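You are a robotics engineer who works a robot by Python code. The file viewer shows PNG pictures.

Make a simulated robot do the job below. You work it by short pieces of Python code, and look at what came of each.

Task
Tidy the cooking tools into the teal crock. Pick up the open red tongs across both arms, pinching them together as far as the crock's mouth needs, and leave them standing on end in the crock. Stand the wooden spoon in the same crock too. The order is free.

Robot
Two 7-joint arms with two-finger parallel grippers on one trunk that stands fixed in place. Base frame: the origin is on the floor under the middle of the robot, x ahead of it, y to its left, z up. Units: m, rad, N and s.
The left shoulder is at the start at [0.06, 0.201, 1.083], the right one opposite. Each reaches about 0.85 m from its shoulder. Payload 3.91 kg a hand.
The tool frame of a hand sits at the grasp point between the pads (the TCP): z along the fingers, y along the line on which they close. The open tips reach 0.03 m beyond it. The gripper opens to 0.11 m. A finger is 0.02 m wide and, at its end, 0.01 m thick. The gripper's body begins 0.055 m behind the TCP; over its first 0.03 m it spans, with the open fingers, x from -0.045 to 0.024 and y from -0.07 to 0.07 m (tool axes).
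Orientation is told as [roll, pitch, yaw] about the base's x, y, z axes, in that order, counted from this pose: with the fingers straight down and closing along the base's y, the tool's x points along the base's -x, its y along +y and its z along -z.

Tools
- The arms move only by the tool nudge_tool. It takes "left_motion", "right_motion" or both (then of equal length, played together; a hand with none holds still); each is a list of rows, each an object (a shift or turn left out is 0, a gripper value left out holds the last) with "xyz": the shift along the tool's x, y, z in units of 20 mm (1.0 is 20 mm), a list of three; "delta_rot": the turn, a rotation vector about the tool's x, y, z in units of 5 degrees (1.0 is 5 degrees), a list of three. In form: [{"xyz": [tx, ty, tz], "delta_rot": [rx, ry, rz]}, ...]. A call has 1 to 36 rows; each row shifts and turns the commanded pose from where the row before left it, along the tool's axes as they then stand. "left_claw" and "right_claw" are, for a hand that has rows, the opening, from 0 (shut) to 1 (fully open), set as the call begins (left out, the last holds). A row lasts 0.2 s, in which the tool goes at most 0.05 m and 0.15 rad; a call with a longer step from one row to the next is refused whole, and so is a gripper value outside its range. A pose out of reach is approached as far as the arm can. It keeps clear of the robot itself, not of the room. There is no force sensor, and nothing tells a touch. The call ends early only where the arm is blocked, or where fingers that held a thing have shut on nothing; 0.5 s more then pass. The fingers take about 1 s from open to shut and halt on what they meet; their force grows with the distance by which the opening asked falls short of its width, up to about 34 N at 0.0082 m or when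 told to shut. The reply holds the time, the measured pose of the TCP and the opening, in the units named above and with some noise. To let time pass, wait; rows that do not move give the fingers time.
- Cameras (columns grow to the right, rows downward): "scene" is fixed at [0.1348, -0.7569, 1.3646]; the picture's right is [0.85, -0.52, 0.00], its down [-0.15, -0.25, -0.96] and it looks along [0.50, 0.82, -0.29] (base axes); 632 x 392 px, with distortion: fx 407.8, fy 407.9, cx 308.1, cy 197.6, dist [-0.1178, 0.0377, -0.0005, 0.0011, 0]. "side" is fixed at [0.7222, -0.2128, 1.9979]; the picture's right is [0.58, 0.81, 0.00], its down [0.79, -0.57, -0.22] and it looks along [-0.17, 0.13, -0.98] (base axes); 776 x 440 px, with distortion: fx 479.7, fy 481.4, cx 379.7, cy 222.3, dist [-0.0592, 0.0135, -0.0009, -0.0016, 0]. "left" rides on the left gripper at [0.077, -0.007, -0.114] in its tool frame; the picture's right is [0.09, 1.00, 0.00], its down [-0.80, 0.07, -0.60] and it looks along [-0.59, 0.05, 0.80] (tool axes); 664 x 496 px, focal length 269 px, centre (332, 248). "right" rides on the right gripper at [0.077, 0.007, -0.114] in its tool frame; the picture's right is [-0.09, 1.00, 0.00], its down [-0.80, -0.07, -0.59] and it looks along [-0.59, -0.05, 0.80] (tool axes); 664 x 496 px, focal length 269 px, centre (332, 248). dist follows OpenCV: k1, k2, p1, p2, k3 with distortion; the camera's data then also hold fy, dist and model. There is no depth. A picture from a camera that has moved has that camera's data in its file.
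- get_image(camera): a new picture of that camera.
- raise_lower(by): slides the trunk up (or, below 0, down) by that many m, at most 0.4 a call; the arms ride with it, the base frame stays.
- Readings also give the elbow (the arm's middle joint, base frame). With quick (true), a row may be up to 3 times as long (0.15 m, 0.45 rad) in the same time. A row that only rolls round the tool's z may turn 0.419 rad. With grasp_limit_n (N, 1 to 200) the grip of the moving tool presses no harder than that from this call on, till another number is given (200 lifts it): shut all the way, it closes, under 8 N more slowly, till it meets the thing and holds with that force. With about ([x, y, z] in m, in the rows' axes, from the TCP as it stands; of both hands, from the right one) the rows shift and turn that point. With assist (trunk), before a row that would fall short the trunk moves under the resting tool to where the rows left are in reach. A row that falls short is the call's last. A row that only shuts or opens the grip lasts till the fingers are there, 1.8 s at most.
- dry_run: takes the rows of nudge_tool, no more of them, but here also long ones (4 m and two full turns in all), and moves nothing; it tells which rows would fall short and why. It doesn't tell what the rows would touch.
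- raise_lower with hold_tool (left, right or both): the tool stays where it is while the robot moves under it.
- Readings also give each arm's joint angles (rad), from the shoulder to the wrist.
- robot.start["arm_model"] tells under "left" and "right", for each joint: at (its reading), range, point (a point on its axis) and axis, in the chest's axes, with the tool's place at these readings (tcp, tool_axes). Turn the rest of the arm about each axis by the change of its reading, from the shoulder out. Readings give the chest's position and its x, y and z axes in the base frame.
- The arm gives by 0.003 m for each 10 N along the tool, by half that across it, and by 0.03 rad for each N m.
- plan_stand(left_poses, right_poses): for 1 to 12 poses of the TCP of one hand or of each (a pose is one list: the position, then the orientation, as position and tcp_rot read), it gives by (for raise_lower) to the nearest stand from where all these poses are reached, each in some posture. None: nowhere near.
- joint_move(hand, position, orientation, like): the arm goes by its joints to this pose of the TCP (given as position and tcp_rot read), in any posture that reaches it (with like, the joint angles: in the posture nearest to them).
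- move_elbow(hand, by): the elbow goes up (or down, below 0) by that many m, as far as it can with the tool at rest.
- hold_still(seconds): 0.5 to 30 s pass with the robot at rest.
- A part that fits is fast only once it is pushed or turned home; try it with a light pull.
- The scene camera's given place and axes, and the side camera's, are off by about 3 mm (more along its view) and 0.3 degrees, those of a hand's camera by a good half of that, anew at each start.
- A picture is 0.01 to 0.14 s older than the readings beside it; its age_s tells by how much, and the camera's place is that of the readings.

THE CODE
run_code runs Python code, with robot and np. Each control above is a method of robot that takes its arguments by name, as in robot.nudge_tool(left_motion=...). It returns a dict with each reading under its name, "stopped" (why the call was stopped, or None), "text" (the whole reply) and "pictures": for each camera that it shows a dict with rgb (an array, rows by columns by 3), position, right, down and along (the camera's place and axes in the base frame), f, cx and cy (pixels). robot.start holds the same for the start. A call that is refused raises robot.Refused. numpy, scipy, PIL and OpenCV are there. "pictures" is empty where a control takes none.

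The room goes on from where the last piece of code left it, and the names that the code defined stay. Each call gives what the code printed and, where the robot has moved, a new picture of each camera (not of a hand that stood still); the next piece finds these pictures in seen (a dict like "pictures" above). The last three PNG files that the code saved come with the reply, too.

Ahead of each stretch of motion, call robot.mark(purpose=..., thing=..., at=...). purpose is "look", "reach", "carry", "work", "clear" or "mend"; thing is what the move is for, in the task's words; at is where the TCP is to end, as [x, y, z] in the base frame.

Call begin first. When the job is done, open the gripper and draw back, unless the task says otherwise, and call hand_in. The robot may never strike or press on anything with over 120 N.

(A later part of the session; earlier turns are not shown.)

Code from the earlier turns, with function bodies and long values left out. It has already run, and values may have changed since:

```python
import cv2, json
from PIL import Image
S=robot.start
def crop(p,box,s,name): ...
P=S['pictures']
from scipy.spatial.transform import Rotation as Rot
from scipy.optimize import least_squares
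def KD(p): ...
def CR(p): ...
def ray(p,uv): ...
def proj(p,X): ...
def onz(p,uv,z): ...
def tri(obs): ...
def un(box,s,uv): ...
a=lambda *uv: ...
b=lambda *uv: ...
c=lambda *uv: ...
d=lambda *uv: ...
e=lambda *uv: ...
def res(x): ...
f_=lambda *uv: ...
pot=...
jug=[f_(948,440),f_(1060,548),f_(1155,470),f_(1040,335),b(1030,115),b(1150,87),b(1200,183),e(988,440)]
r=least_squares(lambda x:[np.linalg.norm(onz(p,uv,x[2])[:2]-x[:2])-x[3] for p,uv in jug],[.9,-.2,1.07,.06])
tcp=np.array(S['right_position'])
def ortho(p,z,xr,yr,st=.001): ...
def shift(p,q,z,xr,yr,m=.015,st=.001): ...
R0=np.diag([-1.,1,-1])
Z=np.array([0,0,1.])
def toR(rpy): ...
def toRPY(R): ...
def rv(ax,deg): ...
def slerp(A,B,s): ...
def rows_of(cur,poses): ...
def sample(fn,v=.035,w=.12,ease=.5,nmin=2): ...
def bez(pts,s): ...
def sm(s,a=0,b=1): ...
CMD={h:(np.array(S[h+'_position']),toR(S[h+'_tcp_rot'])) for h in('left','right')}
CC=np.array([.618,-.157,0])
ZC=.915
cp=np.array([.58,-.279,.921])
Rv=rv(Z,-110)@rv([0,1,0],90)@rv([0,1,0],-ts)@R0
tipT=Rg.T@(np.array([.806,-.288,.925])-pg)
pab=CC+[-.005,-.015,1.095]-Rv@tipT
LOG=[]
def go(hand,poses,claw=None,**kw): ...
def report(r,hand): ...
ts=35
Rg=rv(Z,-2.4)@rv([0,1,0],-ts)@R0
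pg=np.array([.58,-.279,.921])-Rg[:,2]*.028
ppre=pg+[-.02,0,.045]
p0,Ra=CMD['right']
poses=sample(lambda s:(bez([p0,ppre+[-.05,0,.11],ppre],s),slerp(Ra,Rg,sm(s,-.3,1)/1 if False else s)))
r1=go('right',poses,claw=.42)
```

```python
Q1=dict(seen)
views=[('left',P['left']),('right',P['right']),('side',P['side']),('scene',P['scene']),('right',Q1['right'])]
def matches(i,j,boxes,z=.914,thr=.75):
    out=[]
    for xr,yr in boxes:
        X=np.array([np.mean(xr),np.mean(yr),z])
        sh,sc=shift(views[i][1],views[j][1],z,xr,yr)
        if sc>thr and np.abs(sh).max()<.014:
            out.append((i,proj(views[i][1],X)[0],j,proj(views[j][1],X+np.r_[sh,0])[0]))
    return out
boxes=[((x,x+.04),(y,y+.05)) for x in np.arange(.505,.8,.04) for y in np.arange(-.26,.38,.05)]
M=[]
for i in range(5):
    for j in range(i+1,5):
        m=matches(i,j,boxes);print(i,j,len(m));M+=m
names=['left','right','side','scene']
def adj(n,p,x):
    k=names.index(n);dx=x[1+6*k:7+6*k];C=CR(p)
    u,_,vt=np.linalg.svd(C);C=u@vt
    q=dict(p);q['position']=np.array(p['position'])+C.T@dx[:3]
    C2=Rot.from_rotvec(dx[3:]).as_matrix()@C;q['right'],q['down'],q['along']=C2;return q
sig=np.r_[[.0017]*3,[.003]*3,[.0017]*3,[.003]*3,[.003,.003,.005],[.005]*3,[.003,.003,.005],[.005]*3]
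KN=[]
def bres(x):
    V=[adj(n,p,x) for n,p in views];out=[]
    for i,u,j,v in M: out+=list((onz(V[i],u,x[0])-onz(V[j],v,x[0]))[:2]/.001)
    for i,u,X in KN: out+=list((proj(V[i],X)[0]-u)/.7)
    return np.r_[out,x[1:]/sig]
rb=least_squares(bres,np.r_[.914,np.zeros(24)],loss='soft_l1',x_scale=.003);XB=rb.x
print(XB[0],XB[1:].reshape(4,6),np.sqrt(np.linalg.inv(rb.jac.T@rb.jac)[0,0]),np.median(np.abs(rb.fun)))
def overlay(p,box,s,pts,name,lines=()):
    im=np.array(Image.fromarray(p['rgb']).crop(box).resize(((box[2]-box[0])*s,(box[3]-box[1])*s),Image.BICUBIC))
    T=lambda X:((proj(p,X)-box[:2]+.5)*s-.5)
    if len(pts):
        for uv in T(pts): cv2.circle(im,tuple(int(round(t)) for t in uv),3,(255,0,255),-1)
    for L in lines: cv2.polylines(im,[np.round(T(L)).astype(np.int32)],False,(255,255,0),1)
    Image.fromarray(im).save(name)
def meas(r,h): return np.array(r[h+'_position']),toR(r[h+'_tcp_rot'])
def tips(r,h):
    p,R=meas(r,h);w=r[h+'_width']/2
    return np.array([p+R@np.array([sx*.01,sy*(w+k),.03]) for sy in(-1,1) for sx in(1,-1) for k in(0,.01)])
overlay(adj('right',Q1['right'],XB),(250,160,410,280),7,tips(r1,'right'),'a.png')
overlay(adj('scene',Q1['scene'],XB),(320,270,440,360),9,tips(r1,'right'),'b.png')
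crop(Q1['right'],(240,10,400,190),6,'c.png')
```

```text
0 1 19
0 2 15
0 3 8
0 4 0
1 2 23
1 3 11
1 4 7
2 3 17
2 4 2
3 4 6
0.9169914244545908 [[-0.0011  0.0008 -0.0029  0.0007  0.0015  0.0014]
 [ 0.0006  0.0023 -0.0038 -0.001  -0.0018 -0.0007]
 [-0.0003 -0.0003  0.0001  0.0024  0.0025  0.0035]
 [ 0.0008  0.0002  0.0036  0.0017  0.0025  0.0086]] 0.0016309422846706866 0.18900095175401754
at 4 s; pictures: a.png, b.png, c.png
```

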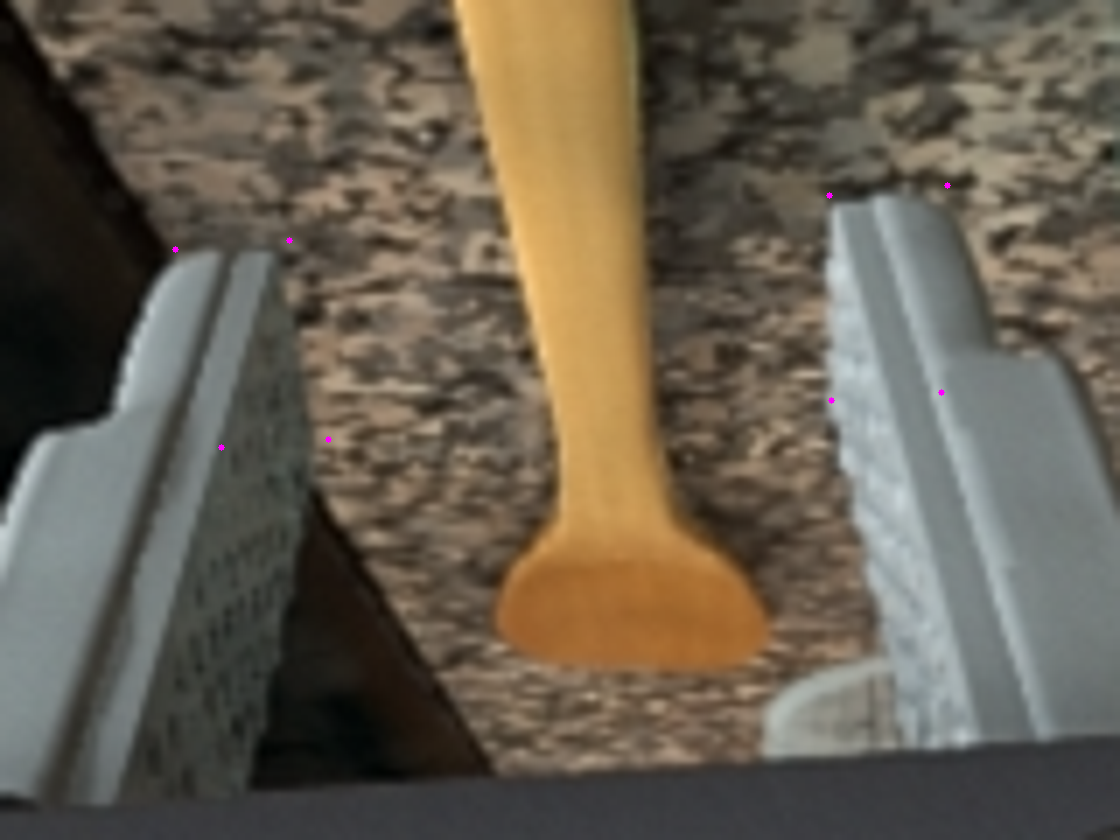

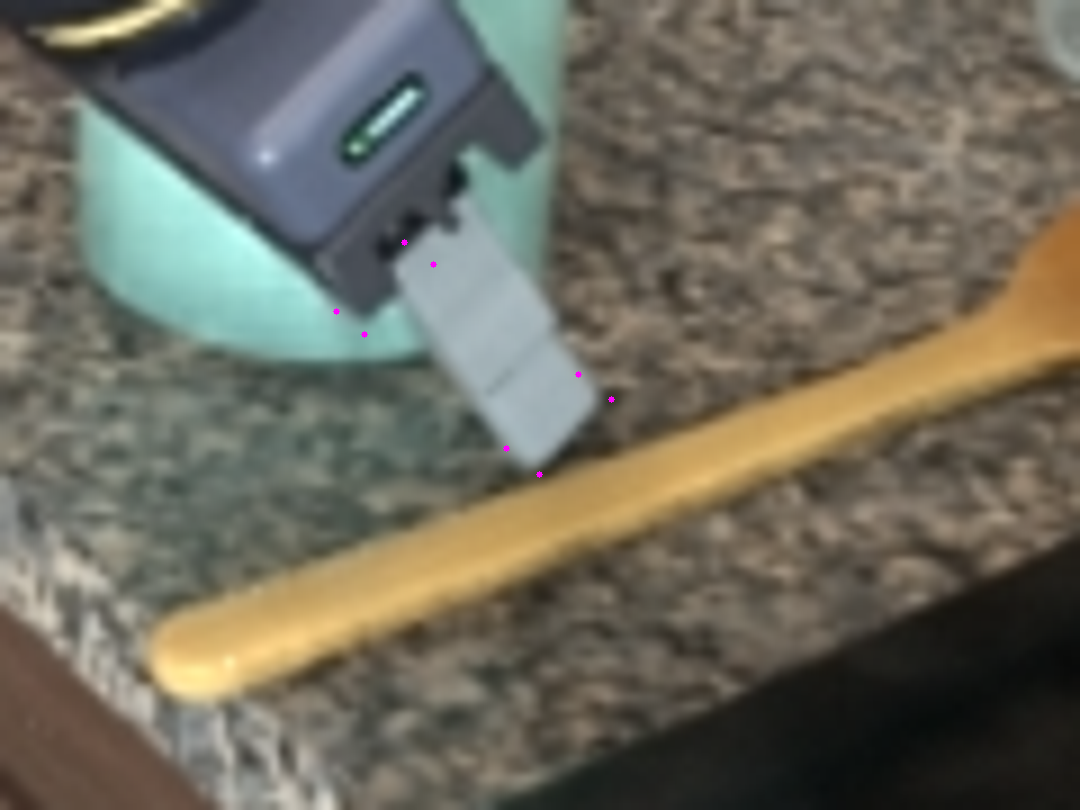

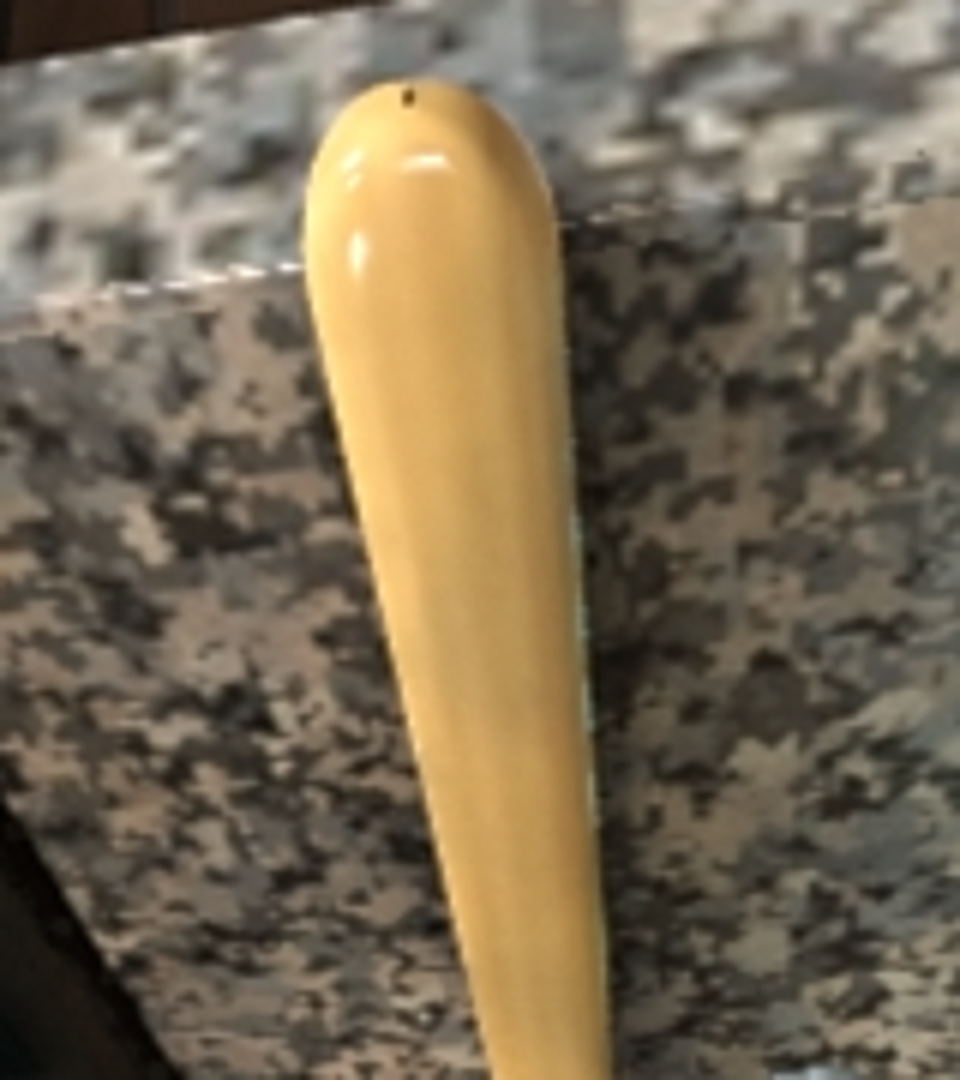

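```python
P0={k:adj(k,v,XB) for k,v in S['pictures'].items()};P=P0
pr=adj('right',Q1['right'],XB)
g1=lambda *uv:(pr,un((240,10),6,uv));g2=lambda *uv:(pr,un((250,160),7,uv))
print('handle end',tri([a(75,473),b(535,770),g1(408,97),d(232,121)]))
for l,r_ in [(g1(308,290),g1(562,270)),(g1(385,630),g1(582,612)),(g1(460,990),g1(603,977)),(g2(520,290),g2(648,279)),(g2(495,615),g2(770,620))]:
    A_,B_=onz(*l,.9228),onz(*r_,.9228);print((A_+B_)/2,np.linalg.norm(A_-B_))
print('bowl L',tri([a(295,925),g2(495,615)]),'bowl R',tri([a(380,872),g2(770,615)]))
print('bowl tip',tri([a(380,964),g2(640,668)]))
rim=[a(253,505),a(490,505),a(370,388),a(372,626),a(288,422),a(455,425),a(456,591),a(287,591),b(494,203),b(783,210),b(638,151),b(640,256),d(700,559),d(600,580),d(820,580)]
r=least_squares(lambda x:[np.linalg.norm(onz(p,uv,x[2])[:2]-x[:2])-x[3] for p,uv in rim],[.6,-.15,1.07,.055]);print('rim',r.x,r.fun)
print('near tip',tri([a(478,367),b(408,440),c(145,230),(pr,(598.5,181))]))
print('far tip',tri([a(559,456),c(178,367)]))
print('near grip end',tri([a(614,269),b(298,342),c(405,245)]))
print('far grip end',tri([a(676,328),b(381,317),c(413,344)]))
print('hinge top',tri([a(849,115),b(170,212),c(817,312)]))
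Rv=rv(Z,-108)@rv([0,1,0],90+6)@rv([0,1,0],-ts)@R0
tipT=Rg.T@(np.array([.806,-.288,.925])-pg)
pl=pg+Z*.03
pab=CC+[0,-.005,1.095]-Rv@tipT
for s in np.linspace(0,1,13):
    p=bez([pg,pg+[-.01,0,.2],[.53,-.27,1.33],pab],s);R=slerp(Rg,Rv,sm(s,.2,1))
    print(round(s,2),p,'tip',p+R@tipT,'wrist',p-R[:,2]*.205,'cam',p+R@[.083,0,-.128])
```

```text
handle end (array([ 0.4892, -0.278 ,  0.921 ]), [array([-0.7,  0.2]), array([0.1, 0.1]), array([-0.7, -0.7]), array([1.1, 0.2])])
[ 0.5012 -0.278   0.9228] 0.01951803166186868
[ 0.534  -0.2794  0.9228] 0.01896673924669654
[ 0.5935 -0.2823  0.9228] 0.018781491038660062
[ 0.6365 -0.2831  0.9228] 0.017167640937402348
[ 0.7749 -0.2879  0.9228] 0.057412354389405916
bowl L (array([ 0.764 , -0.3148,  0.9235]), [array([-0.1,  0. ]), array([ 0.1, -0. ])]) bowl R (array([ 0.7677, -0.2609,  0.9272]), [array([ 0.1, -0. ]), array([-0.1,  0. ])])
bowl tip (array([ 0.8072, -0.2892,  0.9235]), [array([-0.1,  0.1]), array([ 0.2, -0. ])])
rim [ 0.618  -0.1588  1.0671  0.0578] [-0.0003  0.0002  0.0002  0.0003  0.0002 -0.0007  0.0006  0.      0.0005 -0.0009 -0.     -0.0003 -0.0004  0.001  -0.0005]
near tip (array([ 0.5815, -0.0666,  0.9365]), [array([-1.7,  4.9]), array([ 5.1, -3.5]), array([-4.2,  3.5]), array([ 55.4, -36.4])])
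far tip (array([ 0.6409, -0.0504,  0.9338]), [array([-0.6,  0.1]), array([0.6, 0.3])])
near grip end (array([0.5724, 0.0407, 0.9341]), [array([-0. , -0.4]), array([0.3, 0.1]), array([-0. ,  0.1])])
far grip end (array([0.621 , 0.0463, 0.9341]), [array([-0.8,  0.5]), array([-0.4,  0.1]), array([0.7, 0.6])])
hinge top (array([0.5805, 0.2024, 0.9459]), [array([-0.2,  0.2]), array([ 0.2, -0.2]), array([ 0.4, -0.3])])
0.0 [ 0.564  -0.2783  0.9473] tip [ 0.806 -0.288  0.925] wrist [ 0.4465 -0.2734  1.1152] cam [ 0.4227 -0.2724  1.0046]
0.08 [ 0.5612 -0.2781  0.9969] tip [ 0.8033 -0.2878  0.9745] wrist [ 0.4437 -0.2732  1.1648] cam [ 0.4199 -0.2722  1.0541]
0.17 [ 0.5583 -0.2774  1.0451] tip [ 0.8004 -0.2871  1.0228] wrist [ 0.4408 -0.2725  1.213 ] cam [ 0.417  -0.2715  1.1024]
0.25 [ 0.5556 -0.276   1.0915] tip [ 0.7972 -0.289   1.0661] wrist [ 0.4402 -0.2723  1.2609] cam [ 0.4151 -0.269   1.1506]
0.33 [ 0.5534 -0.2738  1.1355] tip [ 0.7909 -0.3037  1.0919] wrist [ 0.4497 -0.2776  1.3123] cam [ 0.4181 -0.2613  1.2048]
0.42 [ 0.5522 -0.2706  1.1766] tip [ 0.7768 -0.3238  1.0997] wrist [ 0.4675 -0.2907  1.3622] cam [ 0.428  -0.2523  1.2633]
0.5 [ 0.5523 -0.2663  1.2141] tip [ 0.7509 -0.3376  1.093 ] wrist [ 0.4891 -0.3123  1.4036] cam [ 0.4459 -0.2472  1.3217]
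0.58 [ 0.5542 -0.2606  1.2475] tip [ 0.7139 -0.3347  1.0797] wrist [ 0.5088 -0.3396  1.4312] cam [ 0.4702 -0.2496  1.3744]
0.67 [ 0.5582 -0.2535  1.2763] tip [ 0.6725 -0.3113  1.0695] wrist [ 0.522  -0.3663  1.4436] cam [ 0.497  -0.2593  1.4159]
0.75 [ 0.5646 -0.2447  1.2998] tip [ 0.6366 -0.2717  1.069 ] wrist [ 0.5279 -0.3853  1.4445] cam [ 0.5223 -0.2722  1.4438]
0.83 [ 0.574  -0.2342  1.3176] tip [ 0.614  -0.2265  1.0778] wrist [ 0.5302 -0.393   1.4396] cam [ 0.544  -0.2823  1.4592]
0.92 [ 0.5866 -0.2217  1.329 ] tip [ 0.6079 -0.1871  1.0892] wrist [ 0.5348 -0.3896  1.4346] cam [ 0.5627 -0.2845  1.466 ]
1.0 [ 0.6029 -0.207   1.3336] tip [ 0.618 -0.162  1.095] wrist [ 0.5475 -0.3776  1.433 ] cam [ 0.5807 -0.2752  1.4682]
at 4 s; pictures: none, as the robot has not moved
```

```python
CC=np.array([.618,-.1588,0]);ZC=.917
Rg=rv(Z,-2.3)@rv([0,1,0],-ts)@R0
pg=np.array([.564,-.2805,.9478])
p0,Ra=CMD['right']
poses=sample(lambda s:(bez([p0,pg+[-.003,0,.02],pg],s),slerp(Ra,Rg,s)),v=.02)
r2=go('right',poses)
r3=go('right',[CMD['right']],claw=0)
```

```text
right stopped None pos [ 0.5648 -0.2809  0.9504] err [ 0.0008 -0.0004  0.0026] rot err [ 0.0011  0.0058 -0.0023] w 0.0463
 q [-0.063, 0.569, -0.272, 1.841, -0.827, 0.126, 0.606] elbow [0.2436, -0.2888, 1.353] chest [0.0015, -0.0006, 1.0828] t 5.0
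right stopped None pos [ 0.5647 -0.2811  0.95  ] err [ 0.0007 -0.0006  0.0022] rot err [-0.0008  0.0009 -0.0014] w 0.018
 q [-0.072, 0.571, -0.283, 1.843, -0.831, 0.117, 0.611] elbow [0.2433, -0.2858, 1.3536] chest [0.0015, -0.0007, 1.0828] t 6.1
at 6 s; pictures: scene, right, side
```

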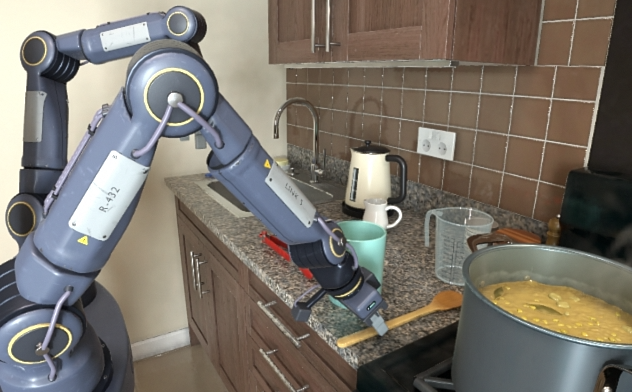

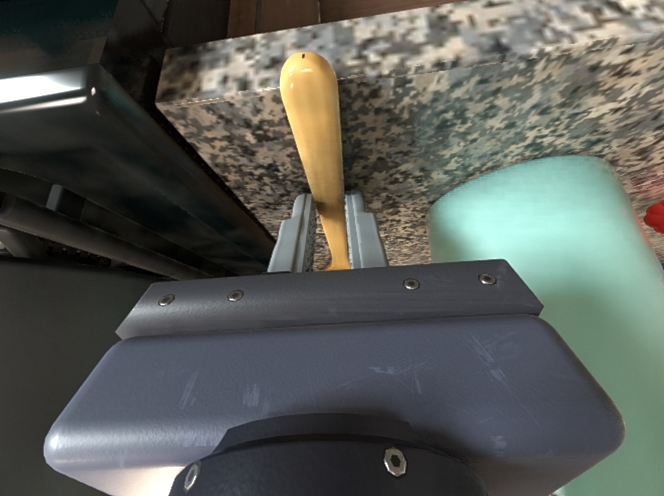

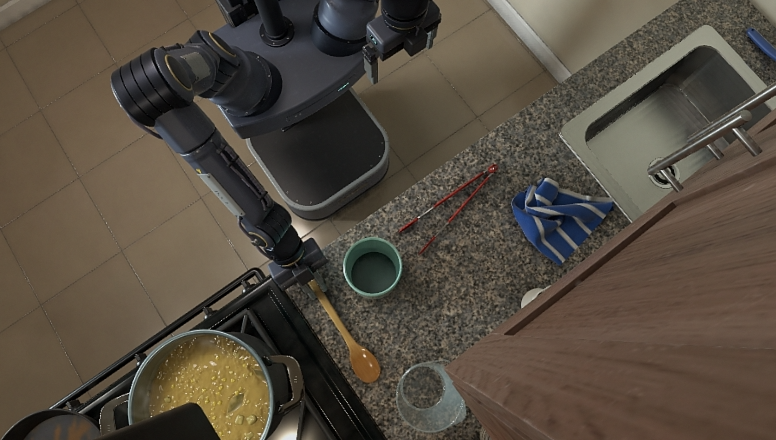

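```python
Q2=dict(seen)
views.append(('right',Q2['right']))
for i in range(5):
    m=matches(i,5,boxes,z=.917);print(i,len(m));M+=m
rb=least_squares(bres,XB,loss='soft_l1',x_scale=.003);print(rb.x[0])
rb=least_squares(lambda x:np.r_[bres(x),(x[0]-.9195)/.001],XB,loss='soft_l1',x_scale=.003);XB=rb.x;print(XB[0],XB[1:].reshape(4,6))
P={k:adj(k,v,XB) for k,v in S['pictures'].items()};pr=adj('right',Q1['right'],XB)
HE=tri([a(75,473),b(535,770),g1(408,97),d(232,121)])[0];BT=tri([a(380,964),g2(640,668)])[0]
rim=[a(253,505),a(490,505),a(370,388),a(372,626),a(288,422),a(455,425),a(456,591),a(287,591),b(494,203),b(783,210),b(638,151),b(640,256),d(700,559),d(600,580),d(820,580)]
RIM=least_squares(lambda x:[np.linalg.norm(onz(p,uv,x[2])[:2]-x[:2])-x[3] for p,uv in rim],[.6,-.15,1.07,.055]).x
print(HE,BT,RIM)
CC=np.r_[RIM[:2],0]
pm,Rm=meas(r3,'right');tipT=Rm.T@(BT-pm);endT=Rm.T@(HE-pm)
overlay(adj('scene',Q2['scene'],XB),(320,270,480,360),7,np.r_[tips(r3,'right'),[HE,BT]],'b.png')
overlay(adj('right',Q2['right'],XB),(230,40,430,280),4,[HE,BT],'a.png')
t0=pg+Rg@tipT;t1=CC+[0,-.003,1.098]
def fn(s):
    R=slerp(Rg,Rv,sm(s,.17,1));t=bez([t0,t0+[-.01,0,.16],[.76,-.27,1.14],t1+[.03,-.03,.02],t1],s);return t-R@tipT,R
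poses=sample(fn,v=.03,w=.12)
for p,R in poses: print(p,'tip',p+R@tipT,'wrist',p-R[:,2]*.205,'body-crock',round(min(np.linalg.norm((p+R@[x,.07,-.055]-CC)[:2]) for x in(-.024,.024)),3))
print(len(poses),robot.dry_run(right_motion=rows_of(CMD['right'],poses))['text'])
```

```text
0 0
1 4
2 1
3 5
4 4
0.9176773000318589
0.919042767482128 [[-0.0016  0.0017 -0.0028  0.0012  0.0022  0.0011]
 [ 0.0008  0.004  -0.0033 -0.0024 -0.002  -0.0013]
 [-0.0003 -0.0002  0.0013  0.0022  0.0026  0.0028]
 [ 0.0007 -0.001   0.0056  0.0016  0.002   0.0084]]
[ 0.4895 -0.2777  0.9232] [ 0.8064 -0.2891  0.9249] [ 0.6179 -0.1589  1.0686  0.0576]
[ 0.5633 -0.2805  0.9581] tip [ 0.8051 -0.2881  0.9332] wrist [ 0.4458 -0.2758  1.1261] body-crock 0.082
[ 0.5615 -0.2802  0.9787] tip [ 0.8033 -0.2878  0.9538] wrist [ 0.4441 -0.2755  1.1467] body-crock 0.083
[ 0.5579 -0.2791  1.0081] tip [ 0.7997 -0.2868  0.9831] wrist [ 0.4404 -0.2744  1.176 ] body-crock 0.085
[ 0.5524 -0.2769  1.037 ] tip [ 0.7942 -0.2845  1.0121] wrist [ 0.435  -0.2722  1.2049] body-crock 0.088
[ 0.546  -0.27    1.0649] tip [ 0.7873 -0.2811  1.0366] wrist [ 0.4308 -0.2666  1.2345] body-crock 0.089
[ 0.5407 -0.2577  1.0913] tip [ 0.7802 -0.2773  1.0542] wrist [ 0.4312 -0.2578  1.2646] body-crock 0.086
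[ 0.5367 -0.2432  1.1167] tip [ 0.773  -0.2733  1.0677] wrist [ 0.4349 -0.2485  1.2946] body-crock 0.08
[ 0.5345 -0.228   1.142 ] tip [ 0.7656 -0.2689  1.0784] wrist [ 0.4413 -0.2402  1.3241] body-crock 0.073
[ 0.5341 -0.2134  1.1666] tip [ 0.7582 -0.2643  1.087 ] wrist [ 0.4498 -0.234   1.3524] body-crock 0.065
[ 0.5355 -0.2006  1.1897] tip [ 0.7509 -0.2597  1.0936] wrist [ 0.4597 -0.2304  1.3778] body-crock 0.056
[ 0.5383 -0.1897  1.2115] tip [ 0.7437 -0.2551  1.0989] wrist [ 0.4706 -0.2295  1.4008] body-crock 0.046
[ 0.5425 -0.1808  1.232 ] tip [ 0.7366 -0.2505  1.1031] wrist [ 0.482  -0.2311  1.4213] body-crock 0.036
[ 0.5477 -0.1739  1.2514] tip [ 0.7294 -0.2458  1.1066] wrist [ 0.4938 -0.2352  1.4394] body-crock 0.024
[ 0.5539 -0.169   1.2694] tip [ 0.7222 -0.2409  1.1093] wrist [ 0.5056 -0.2415  1.455 ] body-crock 0.014
[ 0.5606 -0.1661  1.286 ] tip [ 0.7149 -0.2359  1.1114] wrist [ 0.517  -0.2499  1.4679] body-crock 0.01
[ 0.5678 -0.1651  1.301 ] tip [ 0.7074 -0.2308  1.113 ] wrist [ 0.5279 -0.2603  1.4781] body-crock 0.02
[ 0.5752 -0.1661  1.3143] tip [ 0.6999 -0.2255  1.1141] wrist [ 0.538  -0.2722  1.4856] body-crock 0.01
[ 0.5826 -0.1687  1.3257] tip [ 0.6921 -0.22    1.1147] wrist [ 0.5468 -0.2856  1.4902] body-crock 0.007
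[ 0.5896 -0.173   1.335 ] tip [ 0.6841 -0.2143  1.1148] wrist [ 0.5543 -0.3001  1.4919] body-crock 0.025
[ 0.5961 -0.1786  1.3423] tip [ 0.6757 -0.2083  1.1145] wrist [ 0.56   -0.3154  1.4907] body-crock 0.043
[ 0.6017 -0.1854  1.3472] tip [ 0.6671 -0.2019  1.1136] wrist [ 0.5638 -0.331   1.4865] body-crock 0.061
[ 0.6061 -0.1931  1.3497] tip [ 0.6579 -0.195   1.1122] wrist [ 0.5652 -0.3465  1.4794] body-crock 0.078
[ 0.6088 -0.2011  1.3496] tip [ 0.6479 -0.1873  1.11  ] wrist [ 0.564  -0.3614  1.4692] body-crock 0.095
[ 0.6091 -0.2087  1.3463] tip [ 0.6365 -0.1783  1.1066] wrist [ 0.5593 -0.3748  1.4557] body-crock 0.109
[ 0.6061 -0.212   1.3411] tip [ 0.6262 -0.1695  1.1025] wrist [ 0.5523 -0.3814  1.4432] body-crock 0.116
[ 0.6005 -0.2089  1.336 ] tip [ 0.6179 -0.1619  1.098 ] wrist [ 0.5451 -0.3794  1.4353] body-crock 0.113
26 right hand would fall short: row 20, 21, 22 (row 20: joint 4, 6 at its end (1 is at the shoulder); short by 0.009 m and 0.087 rad; another posture of the arm reaches the last pose; with assist the robot looks for a place from which the rows are in reach)
at 6 s; pictures: scene, side, b.png, a.png
```

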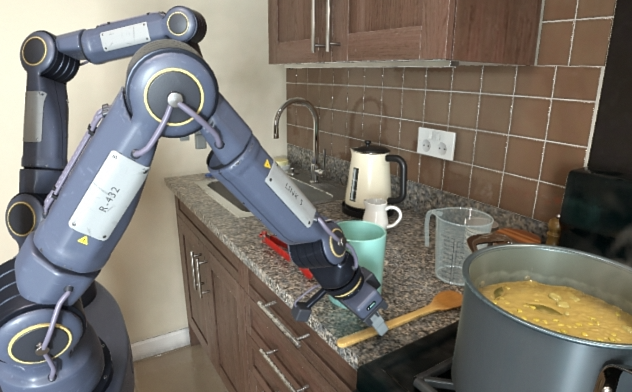

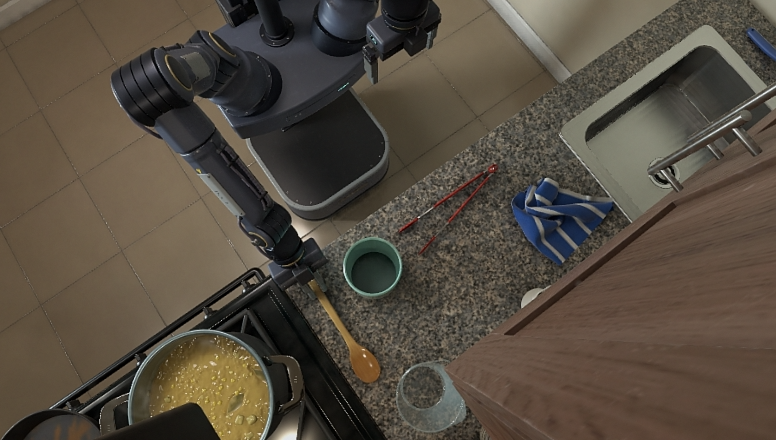

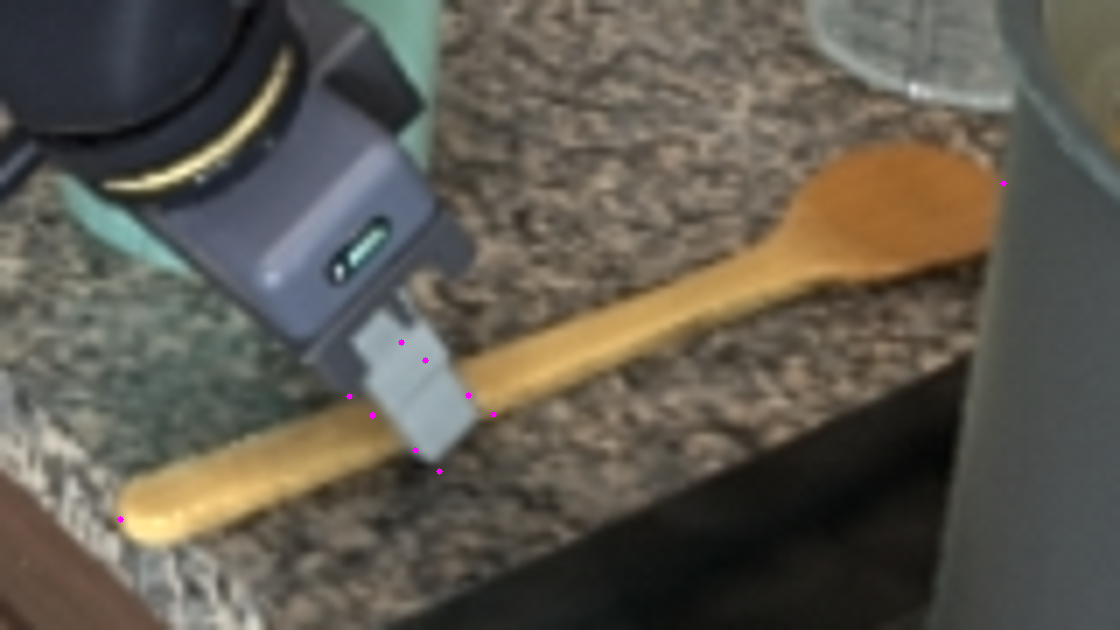

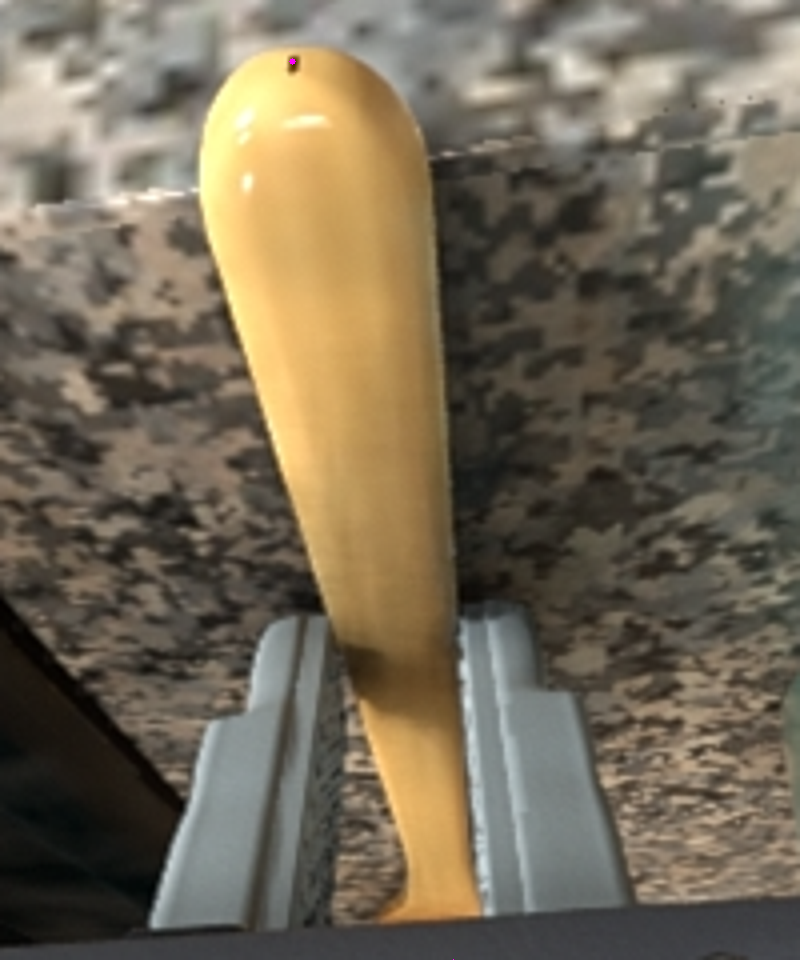

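```python
AZ=68
def Rsp(lean): return rv(Z,AZ-180)@rv([0,1,0],90+lean)@rv([0,1,0],-ts)@R0
nS=np.array([np.cos(np.radians(AZ)),np.sin(np.radians(AZ)),0])
Rv=Rsp(9)
pl=pg+[-.008,-.002,.075]
t0=pl+Rg@tipT;t1=CC+[0,0,1.092]-nS*.004
def fn(s):
    R=slerp(Rg,Rv,sm(s,0.02,1.0));t=bez([t0,t0+[-.015,0,.07],[.68,-.30,1.08],t1+[-.01,-.06,.01],t1],s);return t-R@tipT,R
lift=sample(lambda s:(pg+(pl-pg)*s,Rg),v=.03)
carry=sample(fn,v=.03,w=.12)
for p,R in carry:
    t=p+R@tipT
    print(p,'tip',t,round(np.linalg.norm((t-CC)[:2]),3),'wrist',round(np.linalg.norm(p-R[:,2]*.205-[.06,-.202,1.083]),3),'body',min((round(np.linalg.norm((p+R@[x,.07,-.055]-CC)[:2]),3),round((p+R@[x,.07,-.055])[2],3)) for x in(-.024,.024)))
txt=robot.dry_run(right_motion=rows_of(CMD['right'],lift+carry))['text'];print(len(lift),len(carry),txt)
if txt.startswith('every'):
    robot.mark(purpose='carry',thing='wooden spoon',at=(CC-nS*.012+Z*.927-Rsp(12)@tipT).tolist())
    r4=go('right',lift)
```

```text
[ 0.5532 -0.2823  1.0328] tip [ 0.7949 -0.2902  1.0076] 0.22 wrist 0.401 body (np.float64(0.091), np.float64(1.092))
[ 0.5464 -0.2777  1.0517] tip [ 0.7874 -0.2903  1.022 ] 0.214 wrist 0.404 body (np.float64(0.092), np.float64(1.113))
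[ 0.5371 -0.2663  1.0774] tip [ 0.7755 -0.2901  1.0358] 0.205 wrist 0.413 body (np.float64(0.091), np.float64(1.143))
[ 0.5298 -0.2535  1.1019] tip [ 0.7637 -0.2893  1.0455] 0.196 wrist 0.426 body (np.float64(0.088), np.float64(1.172))
[ 0.5251 -0.2417  1.1245] tip [ 0.7527 -0.288   1.0525] 0.187 wrist 0.442 body (np.float64(0.083), np.float64(1.199))
[ 0.5223 -0.2313  1.146 ] tip [ 0.7423 -0.2862  1.0582] 0.178 wrist 0.459 body (np.float64(0.078), np.float64(1.223))
[ 0.5214 -0.2223  1.1669] tip [ 0.7324 -0.284   1.0629] 0.17 wrist 0.477 body (np.float64(0.072), np.float64(1.246))
[ 0.522  -0.2149  1.187 ] tip [ 0.7227 -0.2814  1.0669] 0.161 wrist 0.495 body (np.float64(0.066), np.float64(1.267))
[ 0.524  -0.2091  1.2065] tip [ 0.7134 -0.2784  1.0705] 0.153 wrist 0.513 body (np.float64(0.061), np.float64(1.286))
[ 0.5272 -0.205   1.225 ] tip [ 0.7042 -0.275   1.0737] 0.145 wrist 0.531 body (np.float64(0.057), np.float64(1.304))
[ 0.5314 -0.2025  1.2426] tip [ 0.6953 -0.2712  1.0766] 0.136 wrist 0.548 body (np.float64(0.057), np.float64(1.319))
[ 0.5363 -0.2017  1.259 ] tip [ 0.6866 -0.2669  1.0793] 0.128 wrist 0.563 body (np.float64(0.058), np.float64(1.344))
[ 0.5418 -0.2024  1.2741] tip [ 0.6781 -0.2622  1.0817] 0.12 wrist 0.577 body (np.float64(0.052), np.float64(1.359))
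[ 0.5478 -0.2046  1.2877] tip [ 0.6698 -0.2569  1.084 ] 0.111 wrist 0.589 body (np.float64(0.05), np.float64(1.372))
[ 0.5539 -0.208   1.2998] tip [ 0.6617 -0.2511  1.0861] 0.102 wrist 0.6 body (np.float64(0.056), np.float64(1.382))
[ 0.56   -0.2125  1.3101] tip [ 0.6537 -0.2446  1.088 ] 0.093 wrist 0.608 body (np.float64(0.066), np.float64(1.39))
[ 0.5659 -0.2177  1.3185] tip [ 0.646  -0.2373  1.0897] 0.083 wrist 0.614 body (np.float64(0.08), np.float64(1.394))
[ 0.5715 -0.2233  1.325 ] tip [ 0.6386 -0.2291  1.0913] 0.073 wrist 0.618 body (np.float64(0.095), np.float64(1.396))
[ 0.5767 -0.2289  1.3294] tip [ 0.6314 -0.2195  1.0927] 0.062 wrist 0.619 body (np.float64(0.11), np.float64(1.395))
[ 0.5813 -0.2334  1.3317] tip [ 0.6247 -0.208   1.0938] 0.05 wrist 0.617 body (np.float64(0.123), np.float64(1.391))
[ 0.5855 -0.2351  1.3315] tip [ 0.6187 -0.1929  1.0943] 0.034 wrist 0.612 body (np.float64(0.133), np.float64(1.384))
[ 0.589  -0.2296  1.3291] tip [ 0.6157 -0.1753  1.0936] 0.017 wrist 0.605 body (np.float64(0.134), np.float64(1.376))
[ 0.5911 -0.2198  1.327 ] tip [ 0.6164 -0.1626  1.092 ] 0.004 wrist 0.6 body (np.float64(0.125), np.float64(1.373))
5 23 every row is in reach
right stopped None pos [ 0.5544 -0.2818  1.0229] err [-0.0016  0.0007  0.0001] rot err [-0.0007  0.0039 -0.0004] w 0.0178
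 q [0.033, 0.382, -0.066, 1.82, -0.709, 0.36, 0.438] elbow [0.1867, -0.3126, 1.3774] chest [0.0013, -0.0007, 1.0827] t 7.6
at 8 s; pictures: scene, right, side
```

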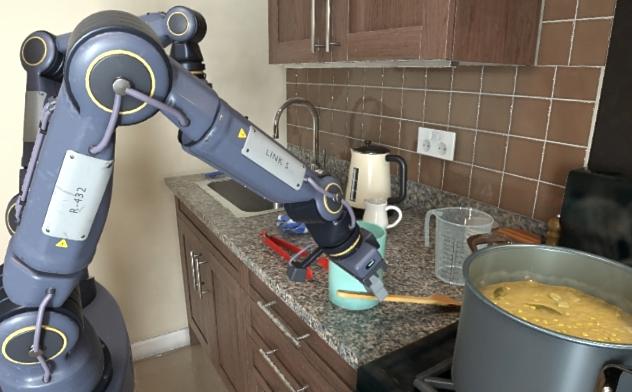

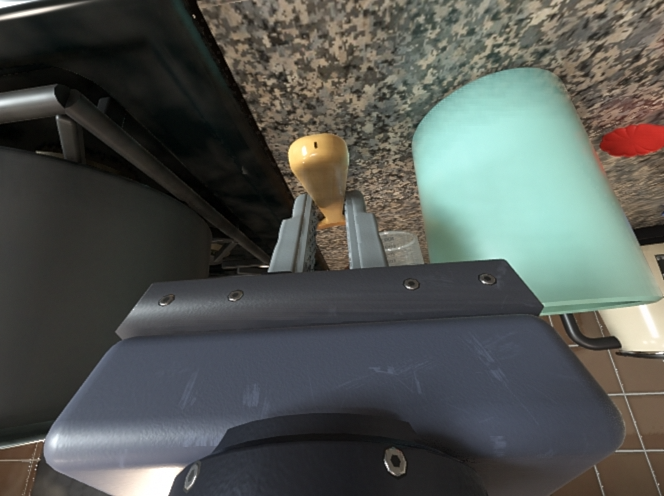

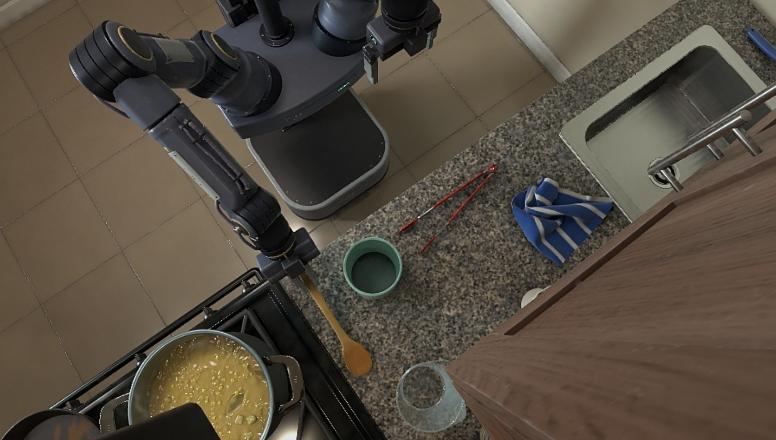

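```python
Q3=dict(seen)
A3={k:adj(k,v,XB) for k,v in Q3.items()}
overlay(A3['scene'],(320,260,480,350),7,tips(r4,'right'),'b.png')
crop(Q3['right'],(260,120,400,280),6,'a.png')
crop(Q3['side'],(270,240,410,400),6,'c.png')
```

```text
at 8 s; pictures: b.png, a.png, c.png
```

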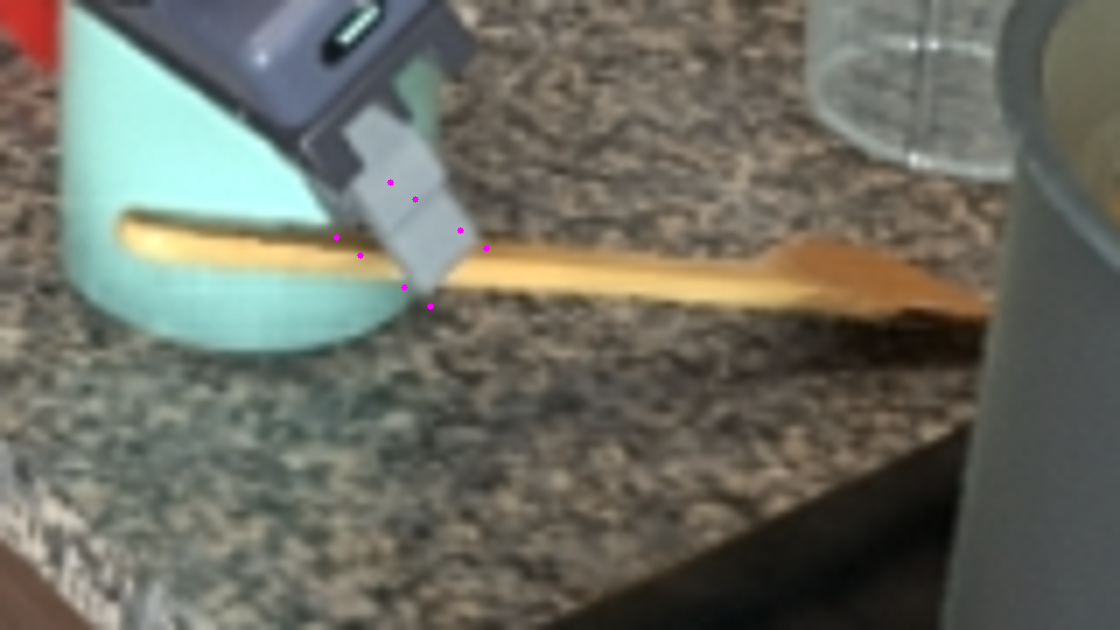

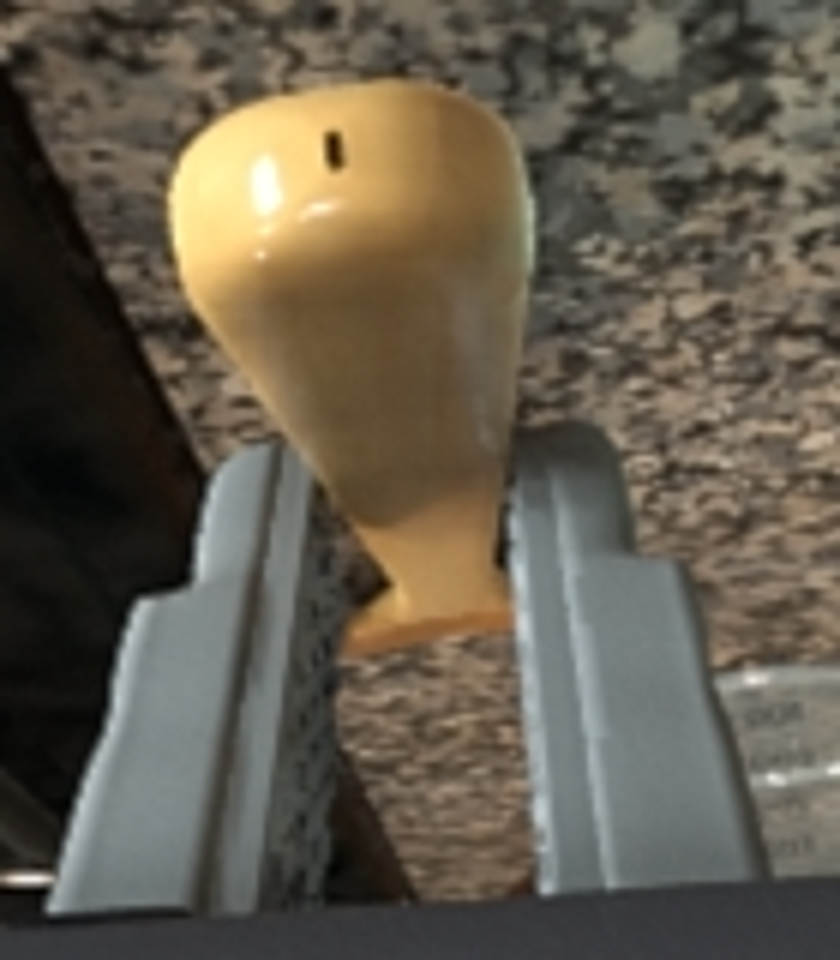

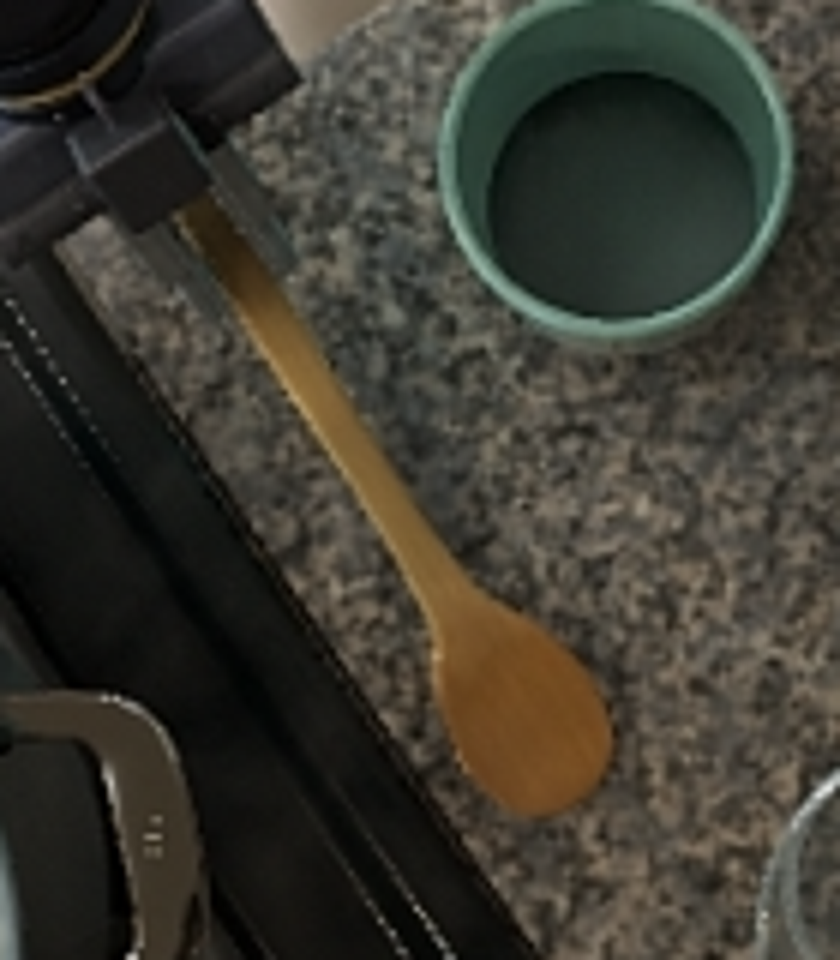

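```python
h_=lambda *uv:(A3['right'],un((260,120),6,uv));s_=lambda *uv:(A3['scene'],un((320,260),7,uv));t_=lambda *uv:(A3['side'],un((270,240),6,uv))
HE2,er=tri([h_(333,150),s_(120,230)]);print(HE2,er)
BT2,er=tri([t_(565,810),s_(1000,308),h_(440,640)]);print(BT2,er,np.linalg.norm(BT2-HE2),np.linalg.norm(BT-HE))
p4,R4=meas(r4,'right')
e2,b2=R4.T@(HE2-p4),R4.T@(BT2-p4)
for E,B in((endT,tipT),(e2,b2)):
    u=(B-E)/np.linalg.norm(B-E);cn=np.array([.01,0,.03]);foot=E+u*((cn-E)@u)
    print('dir',u,'angle',np.degrees(np.arctan2(-u[0],u[2])),'closest to corner',foot,np.linalg.norm((foot-cn)[[0,2]]),'along',(cn-E)@u)
print('edge',[onz(adj('right',Q2['right'],XB),uv,.919) for uv in[(157,104),(260,91),(500,61)]])
```

```text
[ 0.4856 -0.2781  1.0262] [array([-0.6, -3.2]), array([ 0.3, -0.4])]
[ 0.785  -0.3018  0.9205] [array([0.3, 1. ]), array([-1.6, -0.5]), array([-1.5, -0.2])] 0.318402448786043 0.3171814398474946
dir [-0.8227  0.0056  0.5685] angle 55.35560651020435 closest to corner [0.0078 0.0008 0.0268] 0.003933081457086075 along 0.08426828270503914
dir [-0.5848 -0.0359  0.8104] angle 35.81873901375931 closest to corner [ 0.0053 -0.0021  0.0265] 0.005890600866241443 along 0.08449593468854488
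edge [array([ 0.5021, -0.3346,  0.919 ]), array([ 0.5027, -0.2959,  0.919 ]), array([ 0.5041, -0.2138,  0.919 ])]
at 8 s; pictures: none, as the robot has not moved
```

```python
pdn=np.array([.493,-.2915,.9508])
p0,Ra=CMD['right']
poses=sample(lambda s:(bez([p0,pdn+[.005,0,.03],pdn],s),Ra),v=.025)
Rg2=rv(Z,-2.3)@rv([0,1,0],-3)@R0
txt=robot.dry_run(right_motion=rows_of(CMD['right'],poses+[(np.array([.563,-.295,.9505]),Rg2)]))['text'];print(txt)
if txt.startswith('every'):
    robot.mark(purpose='mend',thing='wooden spoon',at=pdn.tolist())
    r5=go('right',poses)
    r6=go('right',[CMD['right']],claw=.37)
```

```text
every row is in reach
right stopped None pos [ 0.4922 -0.291   0.9513] err [-0.0008  0.0005  0.0005] rot err [0.     0.0009 0.0001] w 0.0175
 q [-0.251, 0.452, -0.553, 2.089, -0.927, -0.04, 0.691] elbow [0.2028, -0.2712, 1.3818] chest [0.0013, -0.0006, 1.0828] t 9.1
right stopped None pos [ 0.4924 -0.2908  0.9516] err [-0.0006  0.0007  0.0008] rot err [ 0.      0.0009 -0.0019] w 0.0405
 q [-0.246, 0.45, -0.546, 2.087, -0.927, -0.033, 0.691] elbow [0.2025, -0.2752, 1.3815] chest [0.0013, -0.0006, 1.0828] t 10.1
at 10 s; pictures: scene, right, side
```

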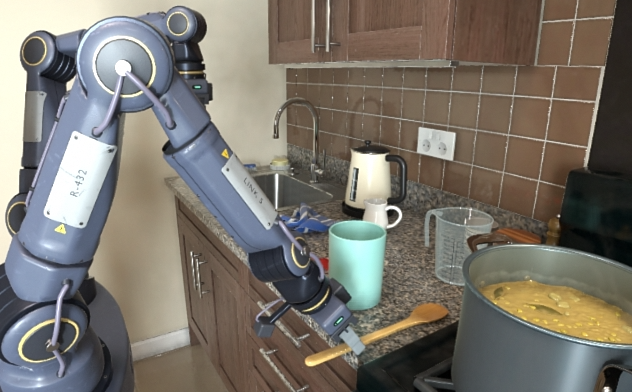

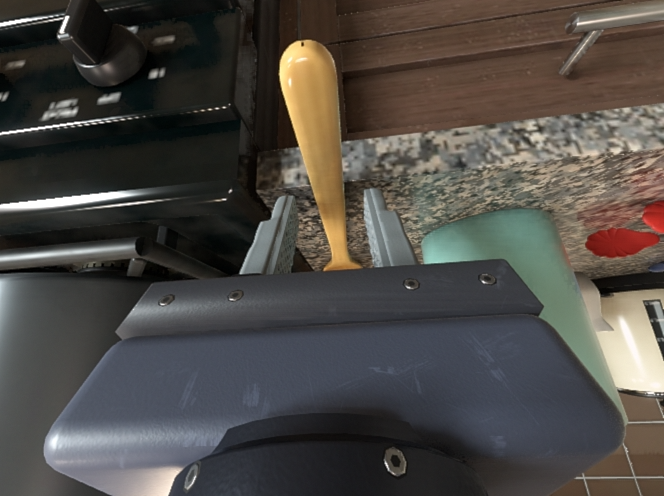

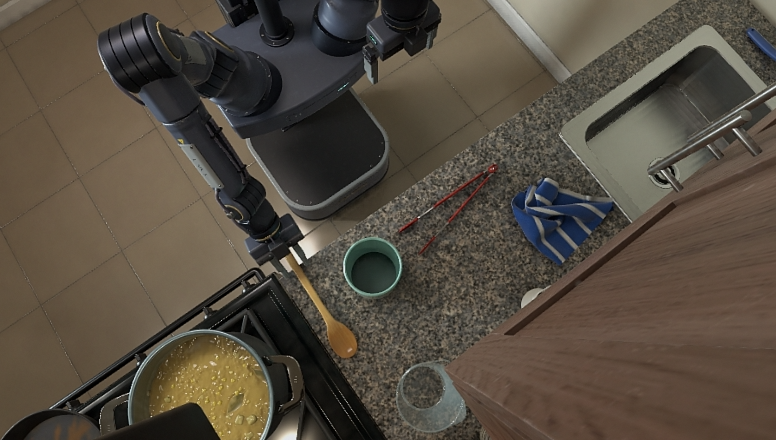

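```python
Q4=dict(seen);A4={k:adj(k,v,XB) for k,v in Q4.items()}
p6,R6=meas(r6,'right')
pts=np.r_[tips(r6,'right'),[p6+R6@endT,p6+R6@tipT]]
overlay(A4['scene'],(295,290,465,380),7,pts,'b.png')
overlay(A4['right'],(240,30,420,280),4,pts,'a.png')
overlay(A4['side'],(250,230,380,370),7,pts,'c.png')
```

```text
at 10 s; pictures: b.png, a.png, c.png
```

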